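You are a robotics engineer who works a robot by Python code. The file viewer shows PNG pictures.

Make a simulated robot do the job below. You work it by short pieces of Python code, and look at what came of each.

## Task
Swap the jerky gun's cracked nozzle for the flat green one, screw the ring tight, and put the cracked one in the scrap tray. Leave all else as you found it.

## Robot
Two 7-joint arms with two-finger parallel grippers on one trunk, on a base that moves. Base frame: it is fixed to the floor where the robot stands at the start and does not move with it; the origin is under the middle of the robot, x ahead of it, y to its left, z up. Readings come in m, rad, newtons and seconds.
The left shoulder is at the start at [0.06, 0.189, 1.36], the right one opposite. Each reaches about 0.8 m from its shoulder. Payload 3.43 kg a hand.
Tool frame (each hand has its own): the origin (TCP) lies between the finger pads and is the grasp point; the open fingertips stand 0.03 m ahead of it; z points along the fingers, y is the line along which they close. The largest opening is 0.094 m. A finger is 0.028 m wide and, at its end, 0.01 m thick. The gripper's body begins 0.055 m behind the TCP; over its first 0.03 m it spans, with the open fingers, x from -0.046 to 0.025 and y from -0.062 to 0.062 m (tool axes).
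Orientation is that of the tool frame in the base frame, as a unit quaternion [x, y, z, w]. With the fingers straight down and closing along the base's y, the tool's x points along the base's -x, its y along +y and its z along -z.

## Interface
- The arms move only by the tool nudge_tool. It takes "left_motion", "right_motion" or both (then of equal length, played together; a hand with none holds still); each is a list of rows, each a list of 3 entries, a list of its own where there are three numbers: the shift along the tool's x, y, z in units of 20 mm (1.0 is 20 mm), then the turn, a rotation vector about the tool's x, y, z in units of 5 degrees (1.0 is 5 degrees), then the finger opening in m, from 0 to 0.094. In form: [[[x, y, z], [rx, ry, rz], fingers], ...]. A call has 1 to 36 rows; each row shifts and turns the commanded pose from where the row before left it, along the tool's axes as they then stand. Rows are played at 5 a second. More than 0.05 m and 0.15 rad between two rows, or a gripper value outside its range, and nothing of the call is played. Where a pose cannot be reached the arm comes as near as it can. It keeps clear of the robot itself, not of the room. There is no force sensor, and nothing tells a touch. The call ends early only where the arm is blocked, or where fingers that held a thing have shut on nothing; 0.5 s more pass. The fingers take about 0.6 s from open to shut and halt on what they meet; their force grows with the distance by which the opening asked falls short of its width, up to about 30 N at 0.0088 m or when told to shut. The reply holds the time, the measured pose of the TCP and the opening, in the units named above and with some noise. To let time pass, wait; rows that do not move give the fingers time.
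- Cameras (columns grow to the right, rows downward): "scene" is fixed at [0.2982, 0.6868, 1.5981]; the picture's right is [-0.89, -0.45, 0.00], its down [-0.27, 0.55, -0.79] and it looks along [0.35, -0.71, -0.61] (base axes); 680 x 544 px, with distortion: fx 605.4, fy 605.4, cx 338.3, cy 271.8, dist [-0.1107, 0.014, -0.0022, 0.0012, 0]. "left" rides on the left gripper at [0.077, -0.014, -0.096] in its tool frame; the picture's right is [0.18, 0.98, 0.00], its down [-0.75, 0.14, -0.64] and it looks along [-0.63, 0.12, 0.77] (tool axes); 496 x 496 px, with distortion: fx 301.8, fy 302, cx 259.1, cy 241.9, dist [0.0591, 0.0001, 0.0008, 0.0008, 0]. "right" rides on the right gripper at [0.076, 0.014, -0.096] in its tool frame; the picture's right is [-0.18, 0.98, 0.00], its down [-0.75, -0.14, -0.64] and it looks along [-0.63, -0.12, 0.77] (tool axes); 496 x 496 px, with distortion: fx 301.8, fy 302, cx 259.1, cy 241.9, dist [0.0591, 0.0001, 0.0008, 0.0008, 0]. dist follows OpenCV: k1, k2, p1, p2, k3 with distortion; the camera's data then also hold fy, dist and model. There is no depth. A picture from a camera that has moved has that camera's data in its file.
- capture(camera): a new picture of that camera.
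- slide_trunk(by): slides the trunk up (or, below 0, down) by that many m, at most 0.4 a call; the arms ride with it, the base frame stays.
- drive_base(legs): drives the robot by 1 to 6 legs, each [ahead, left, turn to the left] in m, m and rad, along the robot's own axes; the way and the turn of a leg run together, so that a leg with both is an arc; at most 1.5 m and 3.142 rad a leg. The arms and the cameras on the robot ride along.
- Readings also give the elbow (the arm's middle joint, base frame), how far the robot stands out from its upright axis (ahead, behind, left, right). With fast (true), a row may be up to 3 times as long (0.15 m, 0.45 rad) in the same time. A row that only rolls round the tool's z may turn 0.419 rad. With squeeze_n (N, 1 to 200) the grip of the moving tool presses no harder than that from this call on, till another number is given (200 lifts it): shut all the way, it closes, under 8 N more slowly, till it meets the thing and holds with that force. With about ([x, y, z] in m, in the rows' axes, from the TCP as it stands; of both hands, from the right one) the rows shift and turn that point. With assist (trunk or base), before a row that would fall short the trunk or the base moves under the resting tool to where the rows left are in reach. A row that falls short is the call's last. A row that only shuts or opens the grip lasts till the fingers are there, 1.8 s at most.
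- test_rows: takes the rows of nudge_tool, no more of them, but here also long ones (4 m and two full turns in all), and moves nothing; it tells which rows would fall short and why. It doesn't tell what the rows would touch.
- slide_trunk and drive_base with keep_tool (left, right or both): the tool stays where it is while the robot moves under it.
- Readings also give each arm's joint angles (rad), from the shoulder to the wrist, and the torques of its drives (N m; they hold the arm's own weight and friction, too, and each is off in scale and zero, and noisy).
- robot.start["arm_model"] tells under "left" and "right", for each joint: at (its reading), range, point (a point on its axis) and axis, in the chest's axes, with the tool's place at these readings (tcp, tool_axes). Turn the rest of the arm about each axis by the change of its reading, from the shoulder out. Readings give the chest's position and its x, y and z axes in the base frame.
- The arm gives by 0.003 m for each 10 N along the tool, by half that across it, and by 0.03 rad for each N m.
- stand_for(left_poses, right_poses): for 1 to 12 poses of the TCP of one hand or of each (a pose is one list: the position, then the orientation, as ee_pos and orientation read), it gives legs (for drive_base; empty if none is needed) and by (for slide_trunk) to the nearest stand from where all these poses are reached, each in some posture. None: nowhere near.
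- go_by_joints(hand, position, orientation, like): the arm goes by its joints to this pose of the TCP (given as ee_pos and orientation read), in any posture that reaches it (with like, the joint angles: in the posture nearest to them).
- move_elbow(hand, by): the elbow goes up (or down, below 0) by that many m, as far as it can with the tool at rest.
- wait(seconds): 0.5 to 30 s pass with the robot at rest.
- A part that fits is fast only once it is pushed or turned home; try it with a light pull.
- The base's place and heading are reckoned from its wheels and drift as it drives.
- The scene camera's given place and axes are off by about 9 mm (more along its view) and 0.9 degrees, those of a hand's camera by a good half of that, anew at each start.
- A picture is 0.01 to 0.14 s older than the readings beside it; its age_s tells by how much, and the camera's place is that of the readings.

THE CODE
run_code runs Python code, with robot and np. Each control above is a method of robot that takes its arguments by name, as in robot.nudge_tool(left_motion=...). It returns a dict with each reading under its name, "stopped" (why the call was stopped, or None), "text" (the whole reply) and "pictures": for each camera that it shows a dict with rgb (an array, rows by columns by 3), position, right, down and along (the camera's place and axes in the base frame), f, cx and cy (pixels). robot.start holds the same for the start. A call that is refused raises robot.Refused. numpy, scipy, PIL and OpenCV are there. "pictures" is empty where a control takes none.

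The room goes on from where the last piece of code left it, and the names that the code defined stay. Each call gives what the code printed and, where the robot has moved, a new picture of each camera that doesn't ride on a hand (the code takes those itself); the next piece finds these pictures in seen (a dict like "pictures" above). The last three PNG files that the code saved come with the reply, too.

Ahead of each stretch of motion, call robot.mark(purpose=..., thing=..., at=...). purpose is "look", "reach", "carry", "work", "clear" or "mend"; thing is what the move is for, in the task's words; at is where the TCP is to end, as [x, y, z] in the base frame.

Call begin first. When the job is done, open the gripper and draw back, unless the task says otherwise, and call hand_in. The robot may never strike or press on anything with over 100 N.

Request:
begin()

```text
The code runs in /workdir/runs/start0.
time_s: 0.0
left_ee_pos: [0.3179, 0.2655, 1.2552]
left_orientation: [0.0, 1.0, 0.0, -0.001]
left_finger_gap: 0.094
left_joint angles: [0.288, 0.073, 0.182, 2.281, 0.0, 0.607, -0.288]
left_joint torques: [-0.33, -6.34, -6.05, -3.48, -0.04, -0.01, -0.1]
left_elbow: [0.1407, 0.2129, 1.665]
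right_ee_pos: [0.3488, -0.0316, 1.2451]
right_orientation: [0.0, 1.0, 0.0, 0.0]
right_finger_gap: 0.0941
right_joint angles: [-0.497, 0.225, 0.216, 2.044, 0.0, 0.656, 0.497]
right_joint torques: [-0.76, -8.11, -7.26, -3.18, 0.05, -0.1, -0.01]
right_elbow: [0.1763, -0.1247, 1.6435]
trunk travel left (down, up): [-0.932, 0.058]
robot x, y, heading: [0.0003, -0.0013, 0.004]
stands out: [0.403, 0.23, 0.328, 0.277]
chest position: [0.0003, 0.0015, 1.3609]
chest axes: [[1.0, 0.0, -0.0009], [0.0, 1.0, -0.0006], [0.0009, 0.0006, 1.0]]
at 0 s; pictures: scene
```

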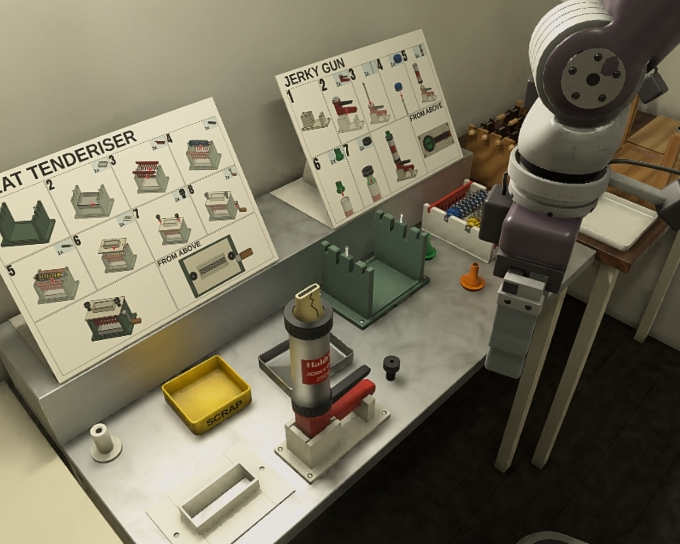

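```python
from PIL import Image
import cv2, json
print(robot.start.keys())
print(robot.start['arm_model'])
def save(p,name,scale=1,box=None):
    im=Image.fromarray(p['rgb'])
    if box: im=im.crop(box)
    if scale!=1: im=im.resize((int(im.width*scale),int(im.height*scale)),Image.LANCZOS)
    im.save(name)
s0=robot.capture(camera='scene')['pictures']['scene']
print({k:v for k,v in s0.items() if k!='rgb'})
l0=robot.capture(camera='left')['pictures']['left']
r0=robot.capture(camera='right')['pictures']['right']
print({k:v for k,v in l0.items() if k!='rgb'})
save(s0,'s.png',2);save(l0,'l.png',2);save(r0,'r.png',2)
```

```text
dict_keys(['stopped', 'text', 'time_s', 'left_ee_pos', 'left_orientation', 'left_finger_gap', 'left_joint angles', 'left_joint torques', 'left_elbow', 'right_ee_pos', 'right_orientation', 'right_finger_gap', 'right_joint angles', 'right_joint torques', 'right_elbow', 'trunk travel left (down, up)', 'robot x, y, heading', 'stands out', 'chest position', 'chest axes', 'pictures', 'arm_model'])
{'left': {'at': [0.2885, 0.07278, 0.18082, 2.28115, 0.0, 0.60685, -0.2885], 'range': [[-2.25147, 2.25147], [-0.31416, 2.70526], [-0.45379, 1.65806], [0.03491, 2.56563], [-2.86234, 2.86234], [-2.00713, 0.95993], [-3.00197, 3.00197]], 'point': [[0.0588, 0.1881, -0.0994], [0.0587, 0.188, 0.0006], [0.0697, 0.1912, 0.1589], [0.1399, 0.212, 0.304], [0.2146, 0.2342, 0.2527], [0.3153, 0.2641, 0.1017], [0.3153, 0.2641, 0.0317]], 'axis': [[-0.0009, -0.0006, 1.0], [-0.2845, 0.9587, 0.0003], [-0.2845, 0.9587, 0.0003], [-0.2845, 0.9587, 0.0003], [-0.5474, -0.1627, 0.8209], [-0.2844, 0.9587, 0.0004], [-0.0008, -0.0006, 1.0]], 'slides': [False, False, False, False, False, False, False], 'tcp': [0.3154, 0.2642, -0.1033], 'tool_axes': [[-1.0, 0.0001, -0.0008], [0.0001, 1.0, 0.0006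], [0.0008, 0.0006, -1.0]]}, 'right': {'at': [-0.49759, 0.2255, 0.21694, 2.04308, 0.0, 0.65589, 0.49759], 'range': [[-2.25147, 2.25147], [-0.31416, 2.70526], [-0.45379, 1.65806], [0.03491, 2.56563], [-2.86234, 2.86234], [-2.00713, 0.95993], [-3.00197, 3.00197]], 'point': [[0.0588, -0.1896, -0.0997], [0.0587, -0.1897, 0.0003], [0.0898, -0.1728, 0.1551], [0.1769, -0.1255, 0.2838], [0.2475, -0.0872, 0.2365], [0.3462, -0.0335, 0.0909], [0.3463, -0.0335, 0.0209]], 'axis': [[0.0009, 0.0006, -1.0], [-0.4773, 0.8788, 0.0001], [-0.4773, 0.8788, 0.0001], [-0.4773, 0.8788, 0.0001], [0.5367, 0.2916, -0.7918], [-0.4773, 0.8787, 0.0001], [0.001, 0.0006, -1.0]], 'slides': [False, False, False, False, False, False, False], 'tcp': [0.3465, -0.0334, -0.1141], 'tool_axes': [[-1.0, -0.0001, -0.001], [-0.0001, 1.0, 0.0006], [0.001, 0.0006, -1.0]]}}
{'position': array([0.2982, 0.6868, 1.5981]), 'right': array([-0.8942, -0.4477,  0.    ]), 'down': array([-0.2741,  0.5474, -0.7907]), 'along': array([ 0.354 , -0.7071, -0.6122]), 'f': 605.4, 'cx': 338.3, 'cy': 271.8, 'fy': 605.4, 'dist': array([-0.1107,  0.014 , -0.0022,  0.0012,  0.    ]), 'model': 'radial', 'age_s': 0.078}
{'position': array([0.2426, 0.251 , 1.352 ]), 'right': array([-1.837e-01,  9.830e-01, -2.000e-04]), 'down': array([0.7548, 0.1412, 0.6406]), 'along': array([ 0.6297,  0.1175, -0.7679]), 'f': 301.8, 'cx': 259.1, 'cy': 241.9, 'fy': 302.0, 'dist': array([0.0591, 0.0001, 0.0008, 0.0008, 0.    ]), 'model': 'radial', 'age_s': 0.033}
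at 0 s; pictures: s.png, l.png, r.png
```

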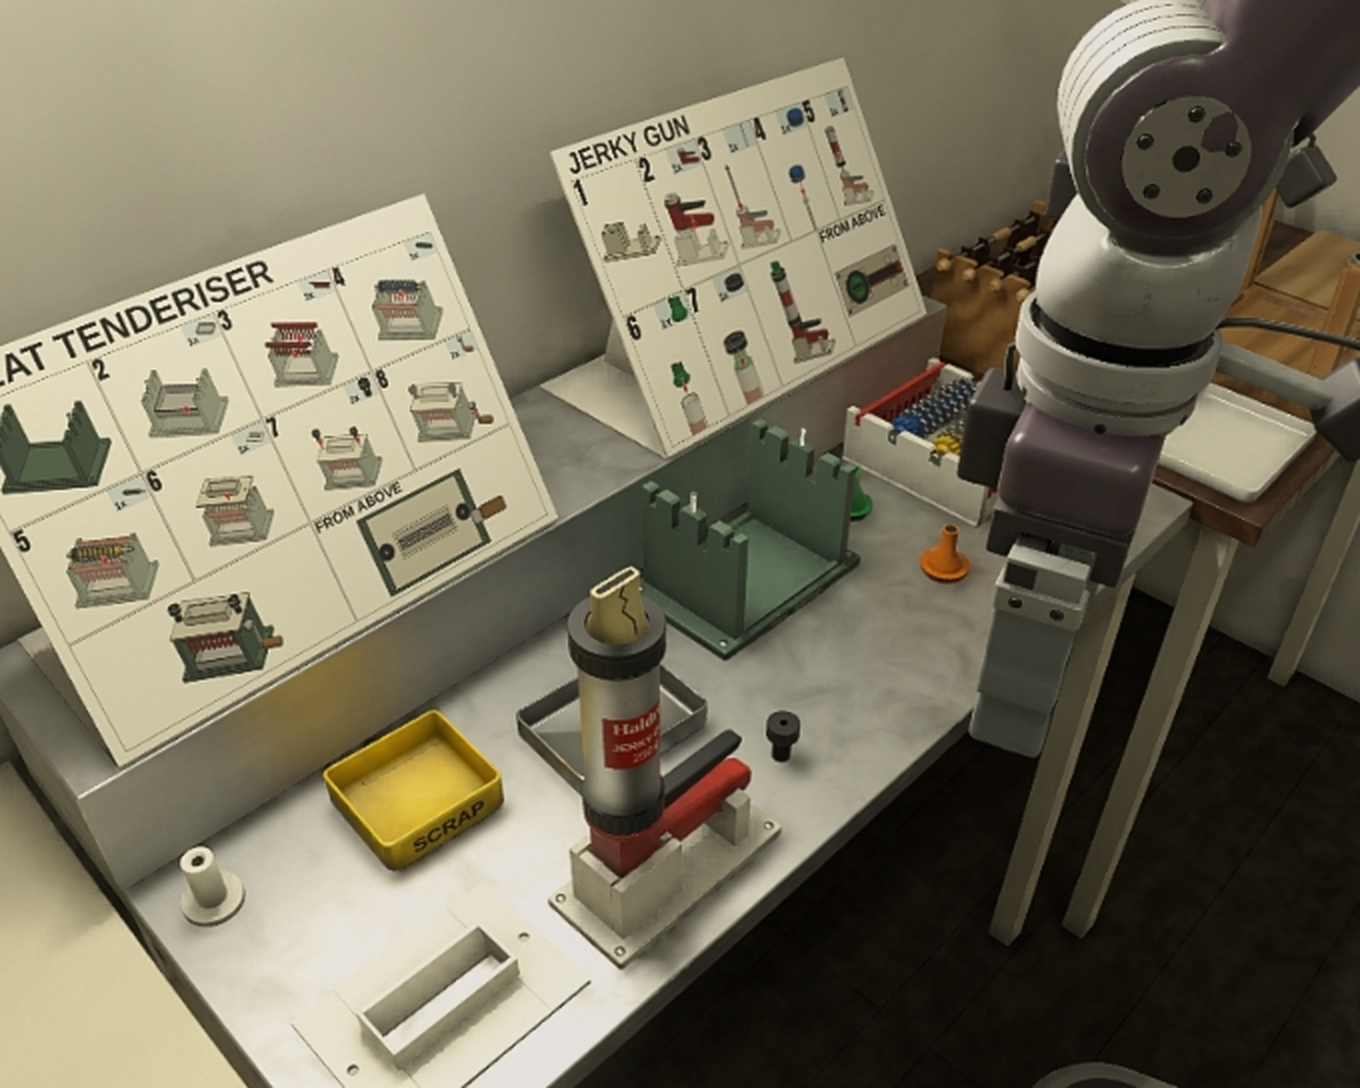

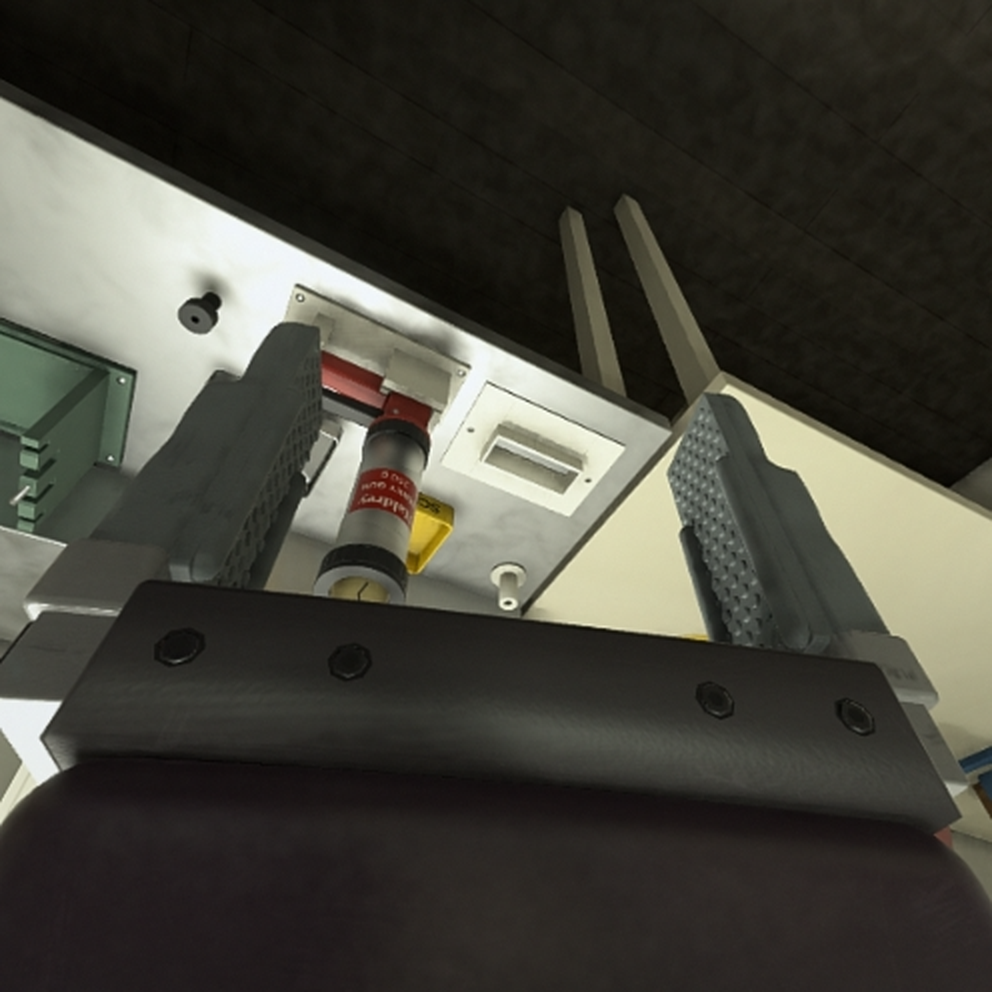

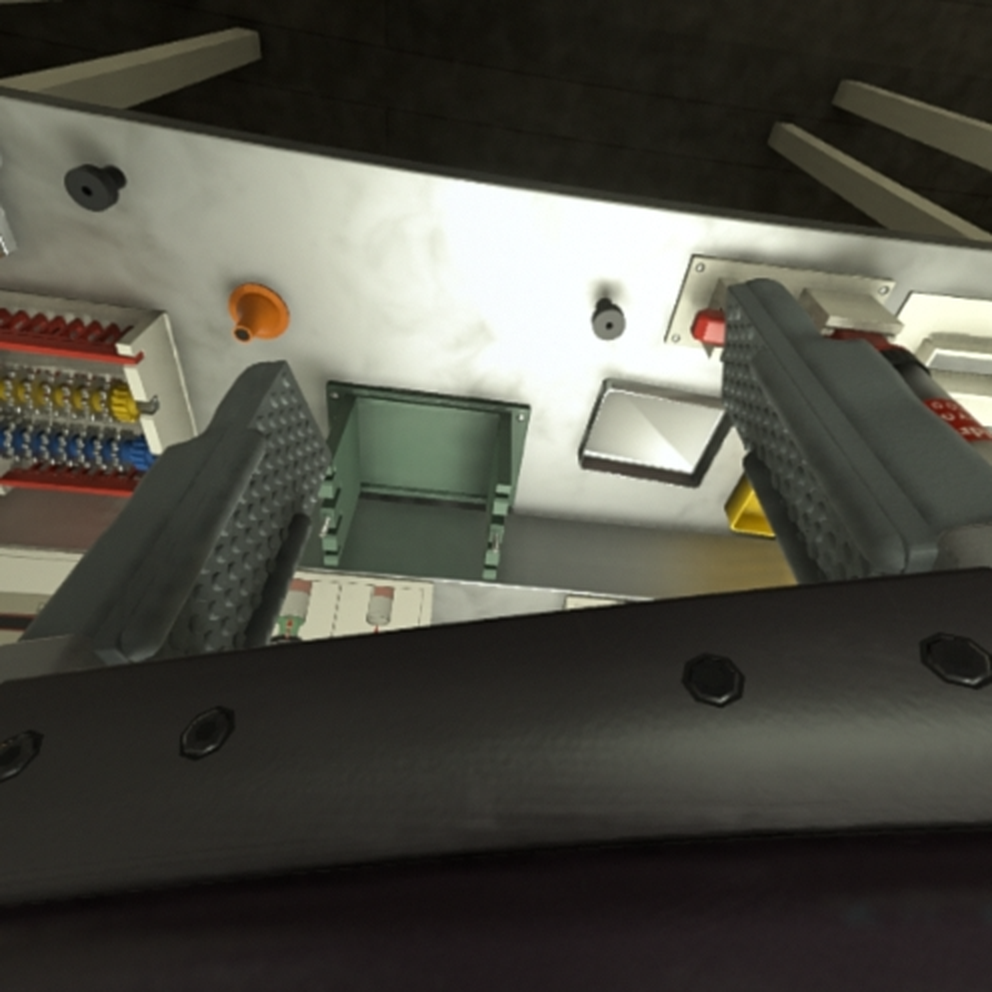

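```python
ims=[robot.capture(camera='scene')['pictures']['scene']['rgb'].astype(float) for i in range(8)]
sa=dict(s0); sa['rgb']=np.mean(ims,0).round().astype(np.uint8)
save(sa,'a.png',6,(270,20,470,230));save(sa,'b.png',6,(250,270,420,490));save(sa,'c.png',7,(380,180,520,310))
```

```text
at 0 s; pictures: a.png, b.png, c.png
```

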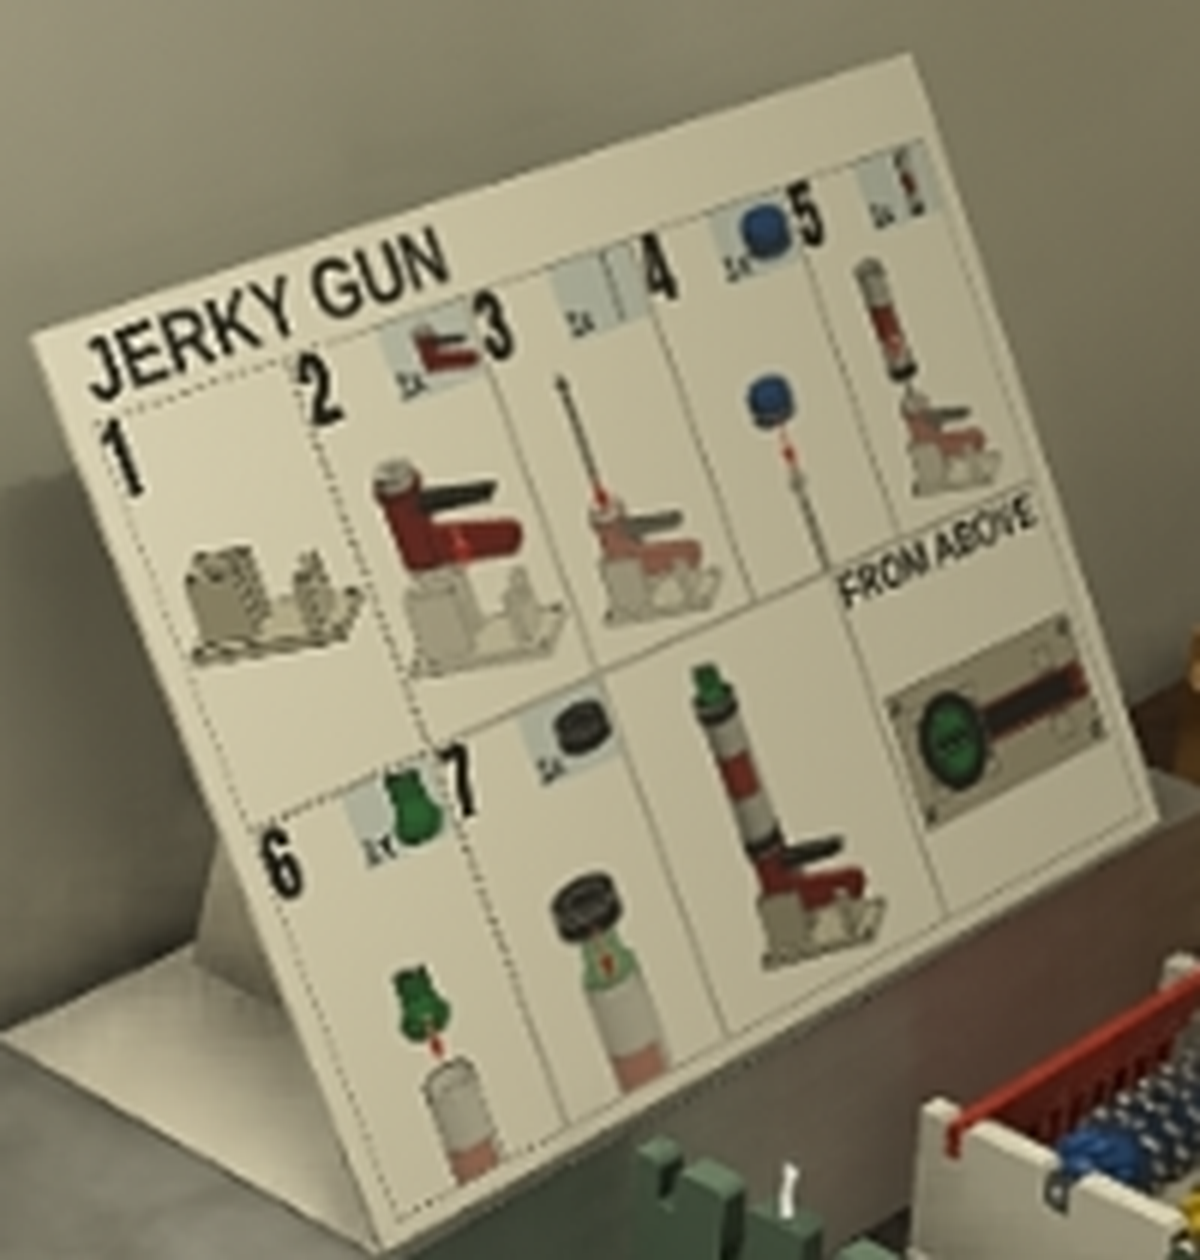

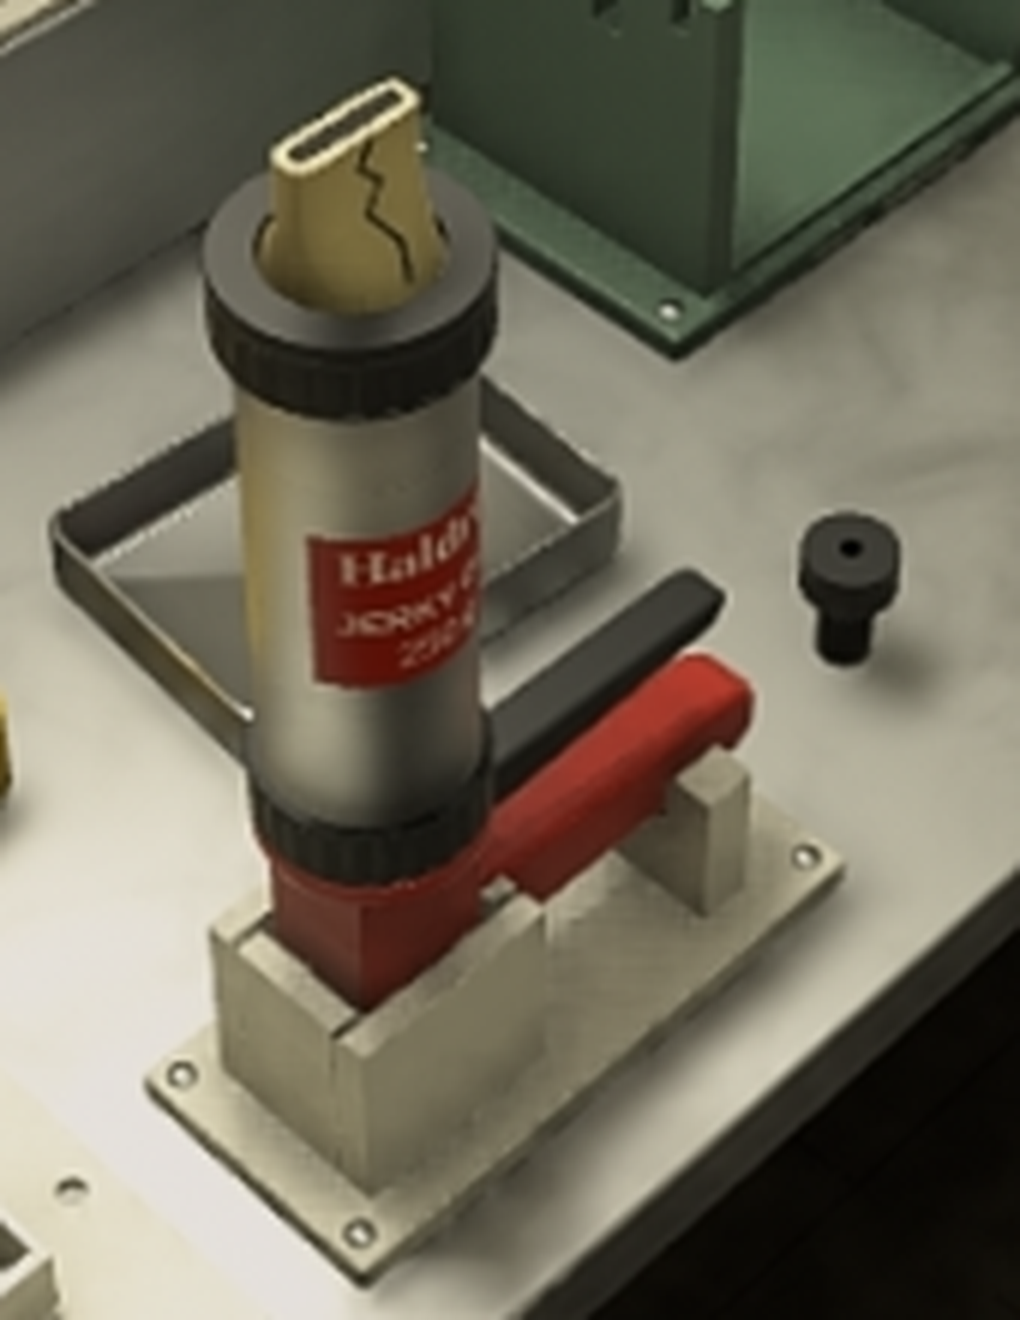

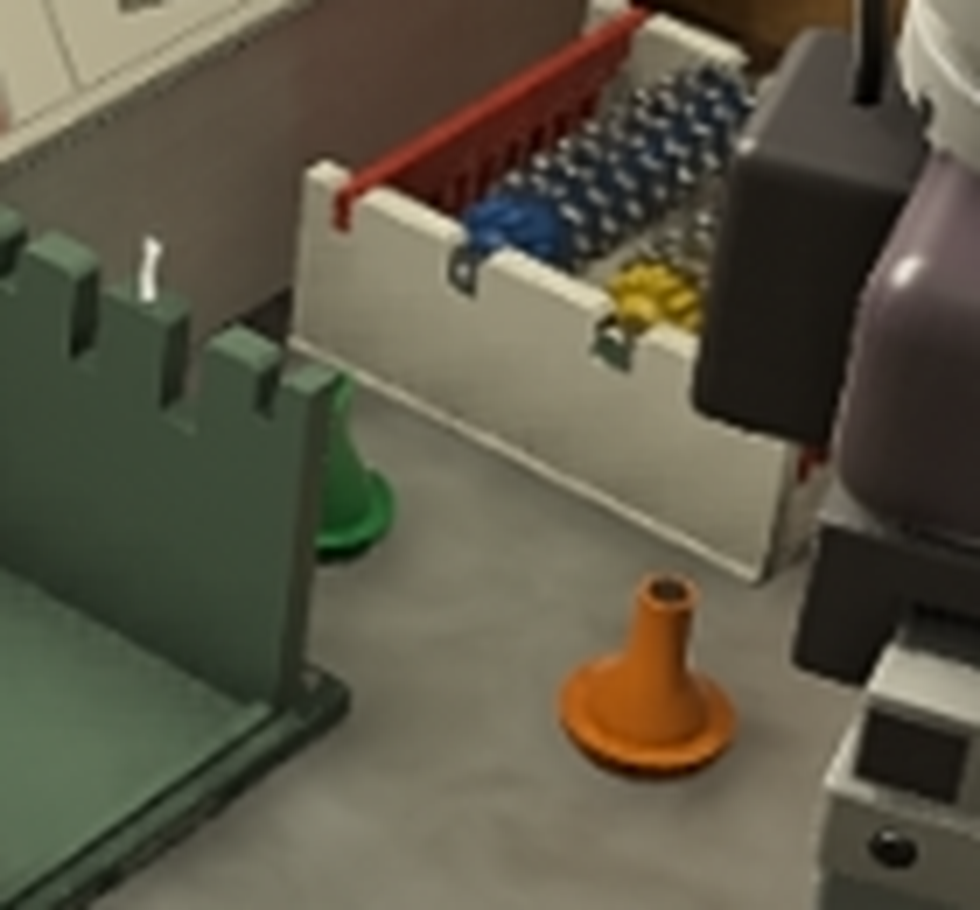

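```python
from scipy.spatial.transform import Rotation as Rot
from scipy.optimize import least_squares
np.set_printoptions(precision=4,suppress=True)
def Kmat(p): return np.array([[p['f'],0,p['cx']],[0,p.get('fy',p['f']),p['cy']],[0,0,1.]])
def Rc(p): return np.array([p['right'],p['down'],p['along']]).T
def ray(p,uv):
    n=cv2.undistortPointsIter(np.array([[uv]],float),Kmat(p),np.array(p['dist'],float),None,None,(cv2.TERM_CRITERIA_COUNT,50,0))[0,0]
    d=Rc(p)@np.array([n[0],n[1],1.]); return np.array(p['position']),d/np.linalg.norm(d)
def proj(p,X):
    X=np.atleast_2d(X); c=(X-p['position'])@Rc(p)
    uv,_=cv2.projectPoints(c.astype(float),np.zeros(3),np.zeros(3),Kmat(p),np.array(p['dist'],float)); return uv[:,0]
def tri(obs):
    A=np.zeros((3,3));b=np.zeros(3)
    for p,uv in obs:
        o,d=ray(p,uv);M=np.eye(3)-np.outer(d,d);A+=M;b+=M@o
    X=np.linalg.solve(A,b)
    return X,[np.round(proj(p,X)[0]-uv,1) for p,uv in obs]
def onz(p,uv,z):
    o,d=ray(p,uv);return o+d*(z-o[2])/d[2]
def U(u,v,s=2,x0=0,y0=0): return np.array([x0+u/s-0.5,y0+v/s-0.5])
F={'nut':[(s0,U(850,548,6,250,270)),(l0,U(195,319)),(r0,U(609,325))],
'scrNR':[(s0,U(806,857,6,250,270)),(l0,U(300,298)),(r0,U(700,267))],
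'scrNL':[(s0,U(359,1233,6,250,270)),(l0,U(461,372)),(r0,U(883,289))],
'orange':[(s0,U(667,591,7,380,180)),(r0,U(242,334))],
'gscr':[(s0,U(670,310,6,250,270)),(l0,U(121,380)),(r0,U(521,417))],
'white':[(s0,U(198,858)),(l0,U(509,603))],
'hole1':[(s0,U(524,936)),(l0,U(471,430))],
'hole2':[(s0,U(352,1070)),(l0,U(588,480))],
}
for k,o in F.items(): print(k,*tri(o))
save(l0,'a.png',6,(130,130,270,320)); save(r0,'b.png',5,(60,120,280,310))
```

```text
nut [0.5247 0.0143 0.8509] [array([5.8, 6.5]), array([-1.5,  1.5]), array([0. , 6.7])]
scrNR [0.5005 0.097  0.8228] [array([6.4, 5.7]), array([-0.6,  1.2]), array([-0.4,  6.9])]
scrNL [0.5518 0.2507 0.8193] [array([7.6, 6.2]), array([0.6, 2.3]), array([-2.3,  6.2])]
orange [ 0.4728 -0.2957  0.8653] [array([5.3, 4.7]), array([1.2, 8.5])]
gscr [ 0.6258 -0.0828  0.8174] [array([4.5, 7. ]), array([-2. ,  1.8]), array([-0. ,  5.3])]
white [0.8748 0.349  0.8452] [array([2.7, 7.3]), array([-2.3,  4. ])]
hole1 [0.6343 0.2654 0.8048] [array([3. , 5.1]), array([-2. ,  3.5])]
hole2 [0.6857 0.413  0.7976] [array([3.3, 5.6]), array([-1.9,  3.3])]
at 0 s; pictures: a.png, b.png
```

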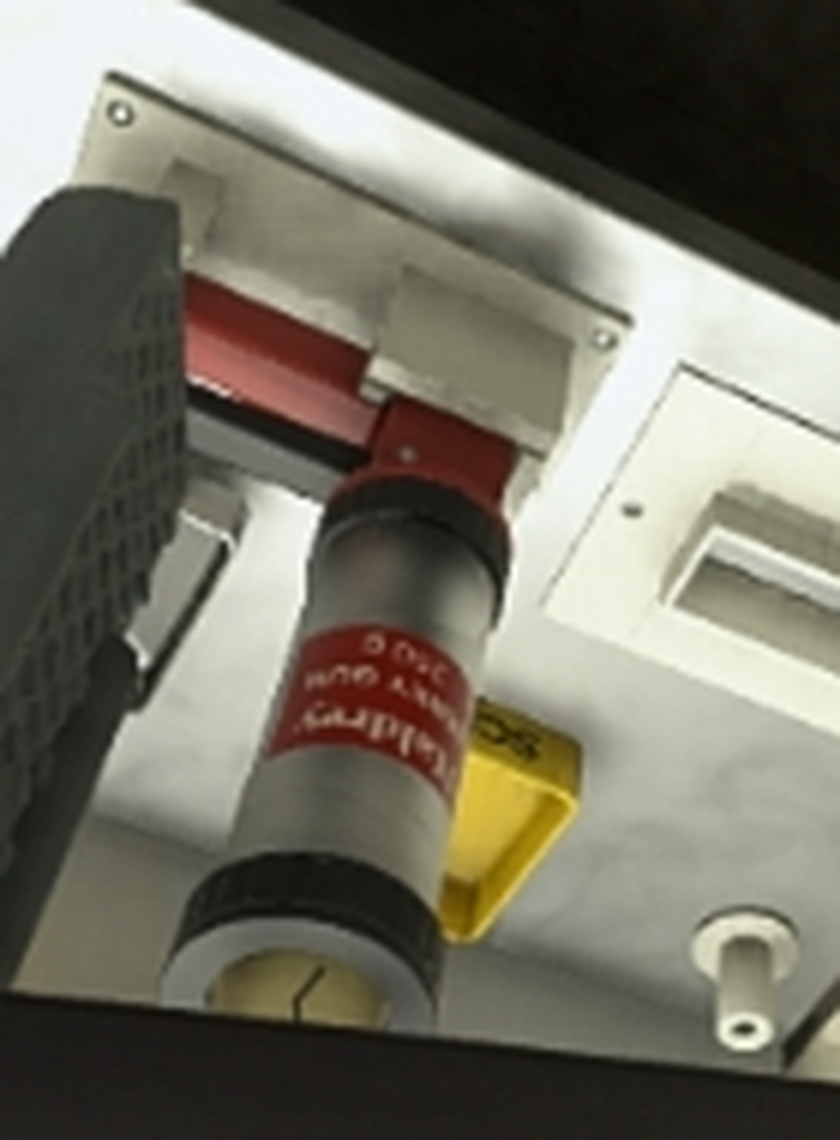

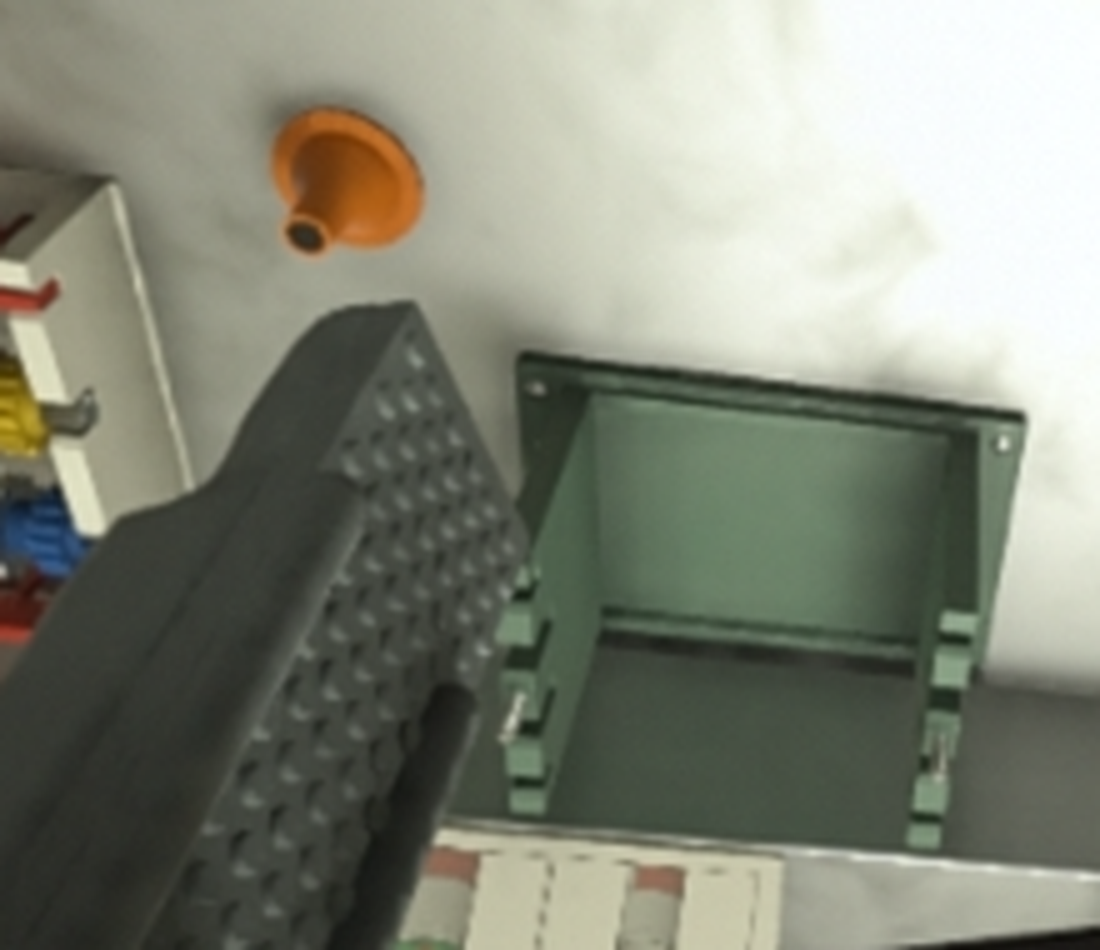

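```python
def corr(p,d):
    q=dict(p); R=Rc(p); u,_,vt=np.linalg.svd(R); R=u@vt
    q['position']=np.array(p['position'])+R@d[:3]; R2=R@Rot.from_rotvec(d[3:]).as_matrix()
    q['right'],q['down'],q['along']=R2.T; return q
s0['cam']='s';l0['cam']='l';r0['cam']='r'
F['gscr2']=[(s0,U(311,682,7,380,180)),(r0,U(537,387,5,60,120))]
F['ringtop']=[(s0,U(350,257,6,250,270)),(l0,U(298,1005,6,130,130))]
F['pinR']=[(s0,U(152,243,7,380,180)),(r0,U(506,736,5,60,120))]
F['pinL']=[(s0,U(694,494)),(r0,U(940,777,5,60,120))]
keys=list(F)
def res(x):
    D={'s':x[:6],'l':x[6:12],'r':x[12:18]}; P=dict(zip(keys,x[18:].reshape(-1,3)))
    r=[D['s'][:3]/0.006,D['s'][3:]/0.009,D['l'][:3]/0.003,D['l'][3:]/0.0055,D['r'][:3]/0.003,D['r'][3:]/0.0055]
    for k in keys:
        for p,uv in F[k]: r.append((proj(corr(p,D[p['cam']]),P[k])[0]-uv)/(1.2 if k=='ringtop' else 0.5))
    r.append([(P['scrNR'][2]-P['scrNL'][2])/0.0005,(P['gscr'][2]-P['gscr2'][2])/0.0005,(P['hole1'][2]-P['hole2'][2])/0.0005,(P['gscr'][2]-P['scrNL'][2])/0.003,(P['hole1'][2]-P['scrNL'][2]+0.003)/0.003])
    return np.concatenate(r)
x0=np.concatenate([np.zeros(18)]+[tri(F[k])[0] for k in keys])
sol=least_squares(res,x0,x_scale=0.01)
print(sol.cost,sol.x[:18].reshape(3,6))
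P0=dict(zip(keys,sol.x[18:].reshape(-1,3)))
for k in keys: print(k,P0[k])
D0={'s':sol.x[:6],'l':sol.x[6:12],'r':sol.x[12:18]}
sc=corr(s0,D0['s'])
zt=P0['hole1'][2]-0.003
print('green',onz(sc,U(318,505,7,380,180),zt+0.003),'orange base',onz(sc,U(648,710,7,380,180),zt+0.003))
print('scrap rim',[onz(sc,U(*q),zt+0.03) for q in [(322,775),(436,708),(504,775),(388,848)]])
print('edge',[onz(sc,U(*q),zt) for q in [(520,1088),(970,712),(1190,503)]])
print('shelf bottom',[onz(sc,U(*q),zt) for q in [(128,885),(570,618)]])
print('ring', [onz(sc,U(*q,6,250,270),P0['ringtop'][2]) for q in [(204,260),(498,255)]])
```

```text
17.900288905650125 [[ 0.003   0.0037  0.0049 -0.012   0.0081 -0.0051]
 [ 0.0028 -0.0003 -0.0077 -0.0042 -0.0008  0.0066]
 [ 0.      0.002   0.0073 -0.0046  0.001  -0.0002]]
nut [0.5219 0.0145 0.8461]
scrNR [0.4989 0.097  0.8152]
scrNL [0.5499 0.252  0.815 ]
orange [ 0.469  -0.2942  0.8574]
gscr [ 0.6205 -0.0809  0.816 ]
white [0.856  0.3523 0.8537]
hole1 [0.6223 0.2703 0.8085]
hole2 [0.6702 0.4172 0.8083]
gscr2 [ 0.561  -0.2592  0.816 ]
ringtop [0.571  0.2049 1.0914]
pinR [ 0.6233 -0.2626  0.9493]
pinL [ 0.6698 -0.1137  0.9524]
green [ 0.5922 -0.353   0.8085] orange base [ 0.4702 -0.3017  0.8085]
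scrap rim [array([0.8383, 0.2313, 0.8355]), array([0.7989, 0.1251, 0.8355]), array([0.7058, 0.1618, 0.8355]), array([0.7456, 0.2659, 0.8355])]
edge [array([0.5621, 0.3734, 0.8055]), array([ 0.3888, -0.1095,  0.8055]), array([ 0.2522, -0.5348,  0.8055])]
shelf bottom [array([0.9244, 0.3775, 0.8055]), array([ 0.7728, -0.0567,  0.8055])]
ring [array([0.5966, 0.22  , 1.0914]), array([0.5438, 0.1913, 1.0914])]
at 0 s; pictures: none, as the robot has not moved
```

```python
def Rdown(yaw,tilt=None):
    R=Rot.from_euler('z',yaw,degrees=True)*Rot.from_quat([0,1,0,0])
    if tilt is not None: R=Rot.from_rotvec(np.radians(tilt))*R
    return R
def pose(p,R): return [float(v) for v in list(p)+list(R.as_quat())]
G=np.array([0.571,0.205,1.09])
L=[pose(G+[0,0,0.005],Rdown(0)),pose(G+[0,0,0.1],Rdown(0))]
Rr=[pose(G+[0,0,0.035],Rdown(72)),pose(G+[0,0,0.1],Rdown(72)),pose([0.772,0.196,0.86],Rdown(72)),pose([0.592,-0.353,0.85],Rdown(0))]
r=robot.stand_for(left_poses=L,right_poses=Rr); print(r['text'])
AM=robot.start['arm_model']
def fk(h,q,full=False):
    m=AM[h]; R=np.eye(3); t=np.zeros(3); pts=[]
    for i in range(7):
        a=np.array(m['axis'][i]);a/=np.linalg.norm(a); p=np.array(m['point'][i]); pts.append(R@p+t)
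        Ri=Rot.from_rotvec(a*(q[i]-m['at'][i])).as_matrix()
        t=R@(p-Ri@p)+t; R=R@Ri
    out=(R@np.array(m['tcp'])+t,R@np.array(m['tool_axes']).T)
    return out+(np.array(pts),) if full else out
pts=np.array(AM['left']['point']); print(np.linalg.norm(np.diff(pts,axis=0),axis=1),np.linalg.norm(pts[5]-pts[3]))
```

```text
legs: [[0.375, 0.075, 0.0], [0.0, 0.0, 0.262]]
by: -0.1
[0.1    0.1587 0.1625 0.0933 0.1839 0.07  ] 0.27277254260647277
at 0 s; pictures: scene
```

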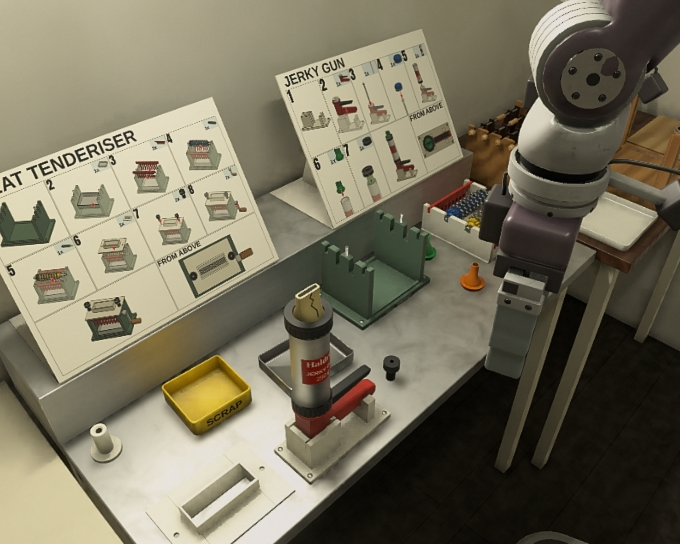

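```python
for z in (0.1,0.2,0.3,0.4): print(z,[onz(sc,U(*q),z)[:2] for q in [(1035,1085),(1100,1063),(1175,1085)]])
print('legs',[onz(sc,U(*q),0)[:2] for q in [(1005,940),(1078,932)]],[onz(corr(l0,D0['l']),U(*q),0)[:2] for q in [(570,210),(625,198)]])
def ik(h,p,R,chest,q0=None,head=0):
    m=AM[h]; rg=np.array(m['range']); q0=np.array(m['at'] if q0 is None else q0,float)
    H=Rot.from_euler('z',head).as_matrix(); pl=H.T@(np.array(p)-chest); Rl=H.T@R.as_matrix()
    def f(q):
        t,Rr=fk(h,q); return np.concatenate([t-pl,0.2*Rot.from_matrix(Rr@Rl.T).as_rotvec(),0.001*(q-q0)])
    s=least_squares(f,np.clip(q0,rg[:,0]+1e-3,rg[:,1]-1e-3),bounds=(rg[:,0],rg[:,1]))
    pts=fk(h,s.x,True)[2]
    return s.x,np.linalg.norm(s.fun[:6]),np.linalg.norm(pts[5]-pts[1])
for ch in ([0.2,0.09,1.26],[0.2,0.12,1.24],[0.18,0.12,1.24]):
    ch=np.array(ch);print(ch)
    for h,p,R in [('left',G,Rdown(0)),('left',G+[0,0,.1],Rdown(0)),('left',[0.5,0.42,1.18],Rdown(0)),('right',G+[0,0,.04],Rdown(72)),('right',G+[0,0,.11],Rdown(72)),
              ('right',[0.765,0.19,0.865],Rdown(72,15*np.array([0.5,-0.866,0]))),('right',[0.765,0.19,0.865],Rdown(72)),('right',[0.592,-0.353,0.86],Rdown(0))]:
        print(h,*ik(h,p,R,ch))
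```

```text
0.1 [array([ 0.2037, -0.2035]), array([ 0.1323, -0.2707]), array([ 0.0339, -0.2806])]
0.2 [array([ 0.2099, -0.144 ]), array([ 0.1433, -0.2067]), array([ 0.0515, -0.216 ])]
0.3 [array([ 0.2161, -0.0845]), array([ 0.1543, -0.1427]), array([ 0.069 , -0.1513])]
0.4 [array([ 0.2223, -0.0251]), array([ 0.1653, -0.0787]), array([ 0.0866, -0.0867])]
legs [array([ 0.2993, -0.4764]), array([ 0.2   , -0.5392])] [array([0.5966, 0.4313]), array([0.5546, 0.5385])]
[0.2  0.09 1.26]
left [-0.2294  0.3452  0.2446  2.0971  0.0019  0.4553  0.2278] 9.628343191393139e-06 0.3226544161552397
left [-0.2292  0.1745  0.1007  2.0751  0.0012  0.7919  0.2284] 7.666562813333238e-06 0.34782756343185967
left [ 0.532   0.0699  0.1359  2.2257  0.0001  0.711  -0.532 ] 3.97026214662518e-06 0.3064230035988771
right [-0.773   0.5746  0.1206  1.6245  0.0003  0.8228 -0.4837] 9.814349775135585e-06 0.442597160079993
right [-0.773   0.6123 -0.2123  1.7566  0.0003  0.9599 -0.4837] 0.005833787538515705 0.4524180569298108
right [-0.5193  1.547  -0.0085  0.8429  0.0022  0.4992 -0.739 ] 2.9308849305932932e-05 0.5657114121502944
right [-0.5196  1.8126 -0.2139  0.5221 -0.0001  0.9599 -0.7368] 0.01601029090834445 0.5915026128339804
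right [ 0.6504  1.1473  0.2823  1.4173 -0.0038  0.2949 -0.6466] 2.6250323150165705e-05 0.46193497918662585
[0.2  0.12 1.24]
left [-0.3183  0.3258  0.2078  2.0741  0.0018  0.5345  0.3169] 1.0220416870734987e-05 0.3334158770997486
left [-0.3181  0.175   0.0697  2.0261  0.0012  0.8714  0.3173] 8.689746348975879e-06 0.36337870337532774
left [ 0.4347  0.0006  0.1085  2.2559  0.0003  0.7777 -0.4349] 2.6096883217448393e-06 0.30274118141112843
right [-0.7214  0.4829  0.1254  1.7029  0.0002  0.8314 -0.5353] 9.803243677990112e-06 0.4265036380399642
right [-0.7213  0.5215 -0.213   1.8363  0.0002  0.9599 -0.5353] 0.008552279148160776 0.4369091030037433
right [-0.4688  1.4     0.0613  0.9965  0.0341  0.4236 -0.817 ] 2.5300268544656058e-05 0.5455907389958616
right [-0.4739  1.7217 -0.2124  0.6521 -0.0001  0.9599 -0.7826] 0.005206157954065408 0.5867877596672404
right [ 0.705   1.1339  0.2435  1.3904 -0.003   0.374  -0.702 ] 2.329747657323836e-05 0.47124583646158835
[0.18 0.12 1.24]
left [-0.3003  0.3756  0.1902  2.0049  0.0017  0.5715  0.299 ] 9.514104925071768e-06 0.35222212156404564
left [-0.3001  0.2339  0.0563  1.9575  0.0012  0.8945  0.2994] 8.574936843948604e-06 0.38070753848899896
left [ 0.4051  0.0546  0.103   2.1937  0.0003  0.7912 -0.4053] 2.4325592401489505e-06 0.31891493299184126
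right [-0.6907  0.5311  0.1089  1.6379  0.0002  0.8647 -0.5659] 1.035966574301409e-05 0.441357032091569
right [-0.6907  0.5547 -0.2135  1.7874  0.0002  0.9599 -0.5659] 0.012153474316432364 0.4466003216594066
right [-0.4518  1.4914  0.0006  0.872   0.0372  0.5176 -0.8346] 2.8057215122384915e-05 0.5625584220384938
right [-0.4583  1.7514 -0.2139  0.5831 -0.0001  0.9599 -0.7981] 0.015579388983842304 0.5896125736649722
right [ 0.6763  1.1764  0.2087  1.3286 -0.0026  0.428  -0.6738] 2.1193427974598572e-05 0.4855923980579569
at 0 s; pictures: none, as the robot has not moved
```

```python
ch=np.array([0.21,0.12,1.29])
for h,p,R in [('left',G+[0,0,.1],Rdown(0)),('right',G+[0,0,.10],Rdown(72)),('right',[0.765,0.19,0.865],Rdown(72,15*np.array([0.5,-0.866,0]))),('right',[0.592,-0.353,0.86],Rdown(0))]:
    print(h,*ik(h,p,R,ch))
robot.mark(purpose='reach',thing='ring of the jerky gun',at=[0.528,0.386,1.255])
r=robot.drive_base(legs=[[0.21,0.12,0.0]]); print(r['text'])
def cap(c,n=4):
    rs=[robot.capture(camera=c) for i in range(n)]
    ps=[r['pictures'][c] for r in rs]; p=dict(ps[-1])
    p['rgb']=np.mean([q['rgb'].astype(float) for q in ps],0).round().astype(np.uint8)
    for k in ('position','right','down','along'): p[k]=np.mean([q[k] for q in ps],0)
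    p['cam']=c[0]; p['rd']={k:v for k,v in rs[-1].items() if k!='pictures'}
    return p
l1=cap('left');r1=cap('right');s1=cap('scene')
print(l1['rd'].keys())
save(l1,'l.png',2);save(r1,'r.png',2)
```

```text
left [-0.328   0.2129  0.1439  2.0998  0.0015  0.6855  0.3269] 9.36554572052746e-06 0.33609232423831714
right [-0.7375  0.446   0.1245  1.7275  0.0002  0.8446 -0.5192] 9.472888605200376e-06 0.4216084218100462
right [-0.4777  1.5404  0.0454  0.9128  0.0314  0.3826 -0.8064] 2.842238257284656e-05 0.5556866018844364
right [ 0.7201  1.2725  0.2447  1.3059 -0.0036  0.3187 -0.7166] 2.660414650059637e-05 0.4853210559855805
time_s: 1.9
left_ee_pos: [0.524, 0.385, 1.2573]
left_orientation: [0.0, 1.0, 0.0, 0.001]
left_finger_gap: 0.094
left_joint angles: [0.288, 0.07, 0.182, 2.283, 0.0, 0.607, -0.29]
left_joint torques: [-0.09, -6.14, -5.74, -3.44, 0.02, -0.02, -0.09]
left_elbow: [0.3528, 0.3367, 1.6641]
right_ee_pos: [0.5551, 0.0878, 1.2451]
right_orientation: [0.0, 1.0, 0.0, 0.001]
right_finger_gap: 0.0941
right_joint angles: [-0.499, 0.223, 0.218, 2.046, 0.0, 0.656, 0.499]
right_joint torques: [-1.35, -8.29, -7.09, -3.54, 0.03, -0.11, 0.03]
right_elbow: [0.3902, 0.0004, 1.6412]
trunk travel left (down, up): [-0.932, 0.058]
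robot x, y, heading: [0.2103, 0.1208, -0.003]
stands out: [0.399, 0.26, 0.325, 0.279]
chest position: [0.2089, 0.1199, 1.3595]
chest axes: [[1.0, 0.0001, 0.0016], [-0.0001, 1.0, 0.0013], [-0.0016, -0.0013, 1.0]]
dict_keys(['stopped', 'text', 'taken'])
at 2 s; pictures: scene, l.png, r.png
```

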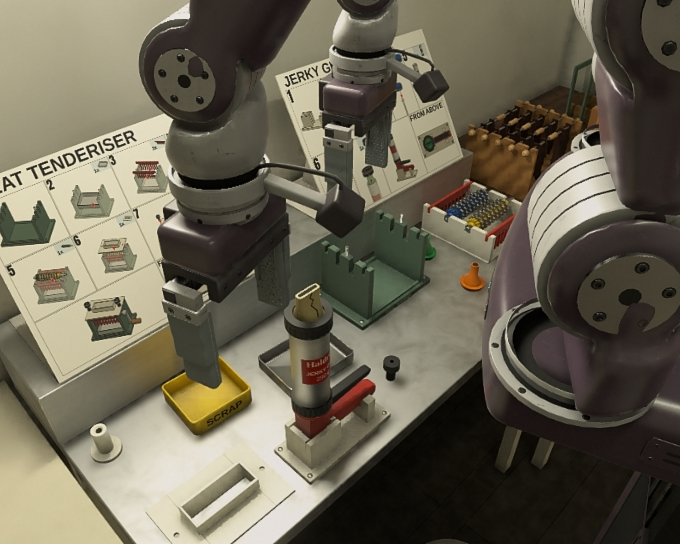

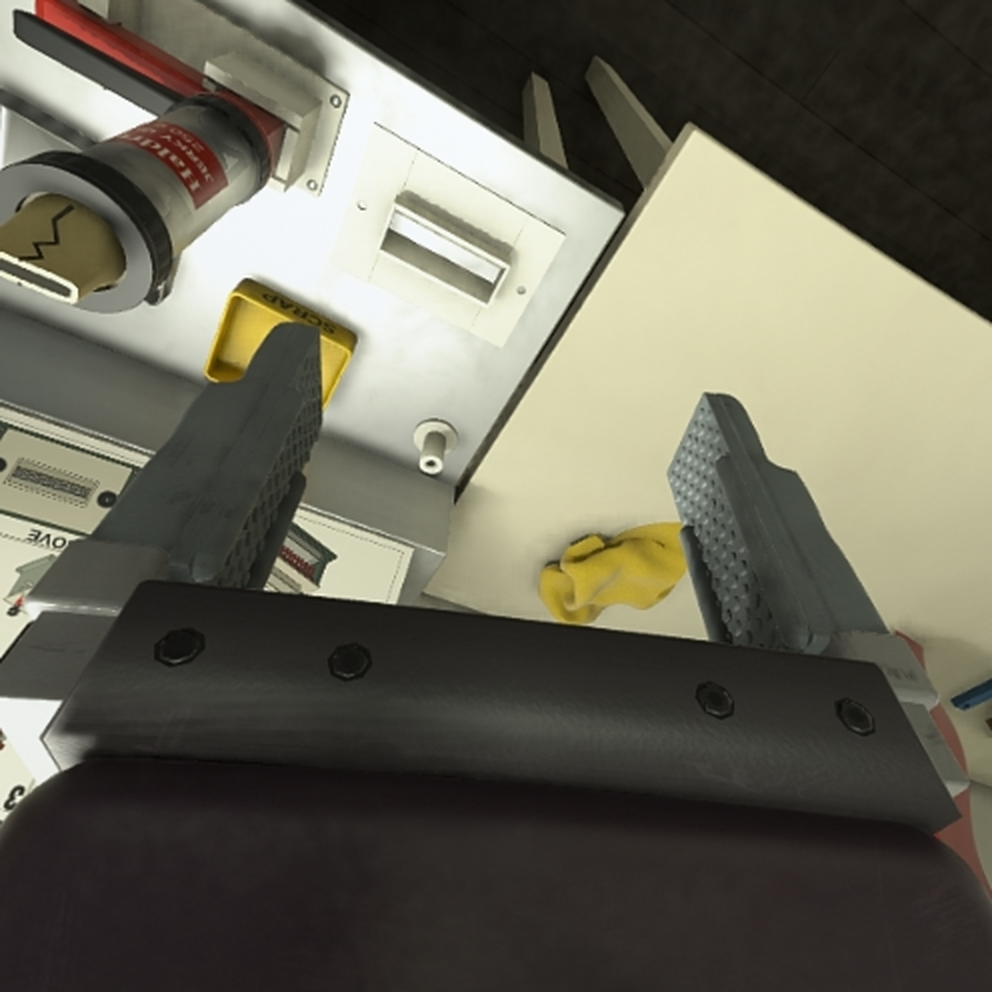

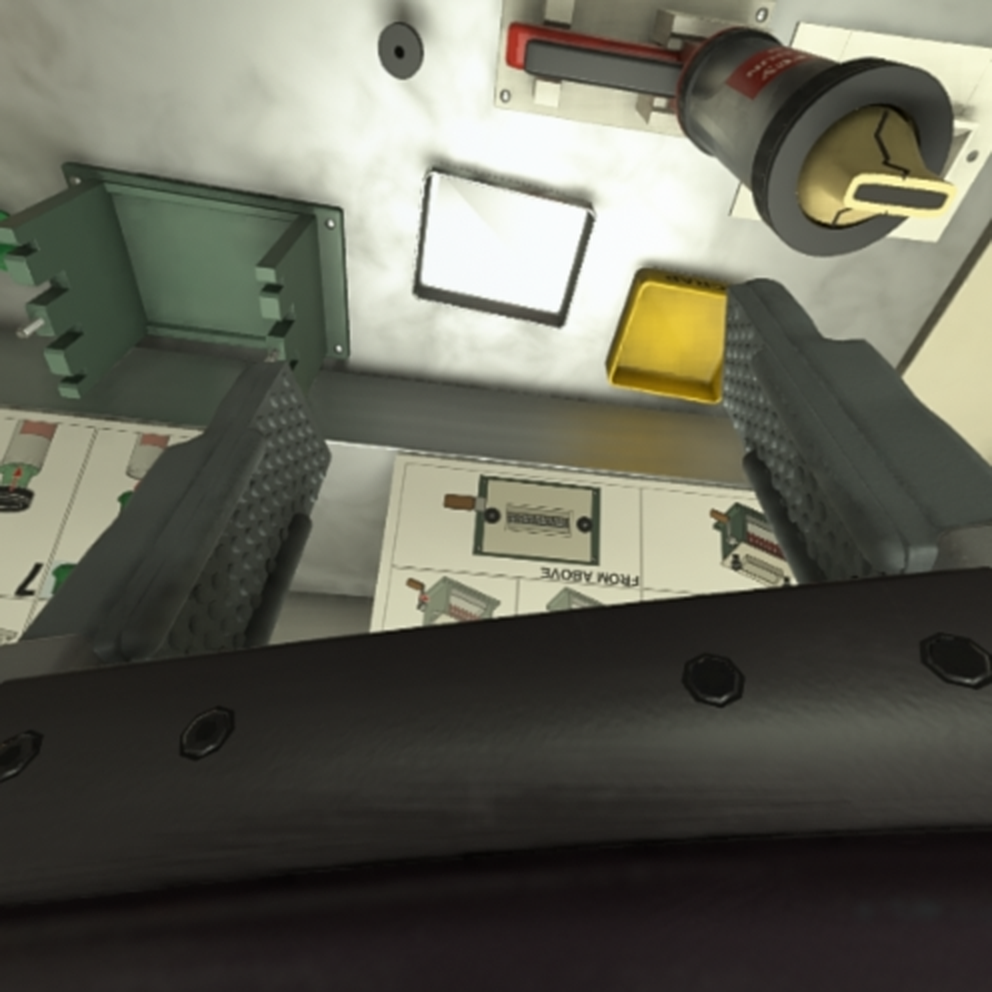

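```python
print(l1['rd'])
for i in range(4):
    p=robot.capture(camera='left')['pictures']['left']; print(p['position'],p['along'])
print(r.keys())
save(l1,'a.png',7,(0,0,180,170)); save(r1,'b.png',7,(320,0,496,140))
print(robot.test_rows(left_motion=[[[0,0,1],[0,0,0],0.094]])['text'])
```

```text
{'stopped': None, 'text': 'taken', 'taken': ''}
[0.4485 0.3715 1.3553] [ 0.6317  0.119  -0.7661]
[0.4485 0.3715 1.3553] [ 0.6317  0.119  -0.7661]
[0.4485 0.3715 1.3553] [ 0.6317  0.119  -0.7661]
[0.4485 0.3715 1.3553] [ 0.6317  0.119  -0.7661]
dict_keys(['stopped', 'text', 'time_s', 'left_ee_pos', 'left_orientation', 'left_finger_gap', 'left_joint angles', 'left_joint torques', 'left_elbow', 'right_ee_pos', 'right_orientation', 'right_finger_gap', 'right_joint angles', 'right_joint torques', 'right_elbow', 'trunk travel left (down, up)', 'robot x, y, heading', 'stands out', 'chest position', 'chest axes', 'pictures'])
every row is in reach
at 2 s; pictures: scene, a.png, b.png
```

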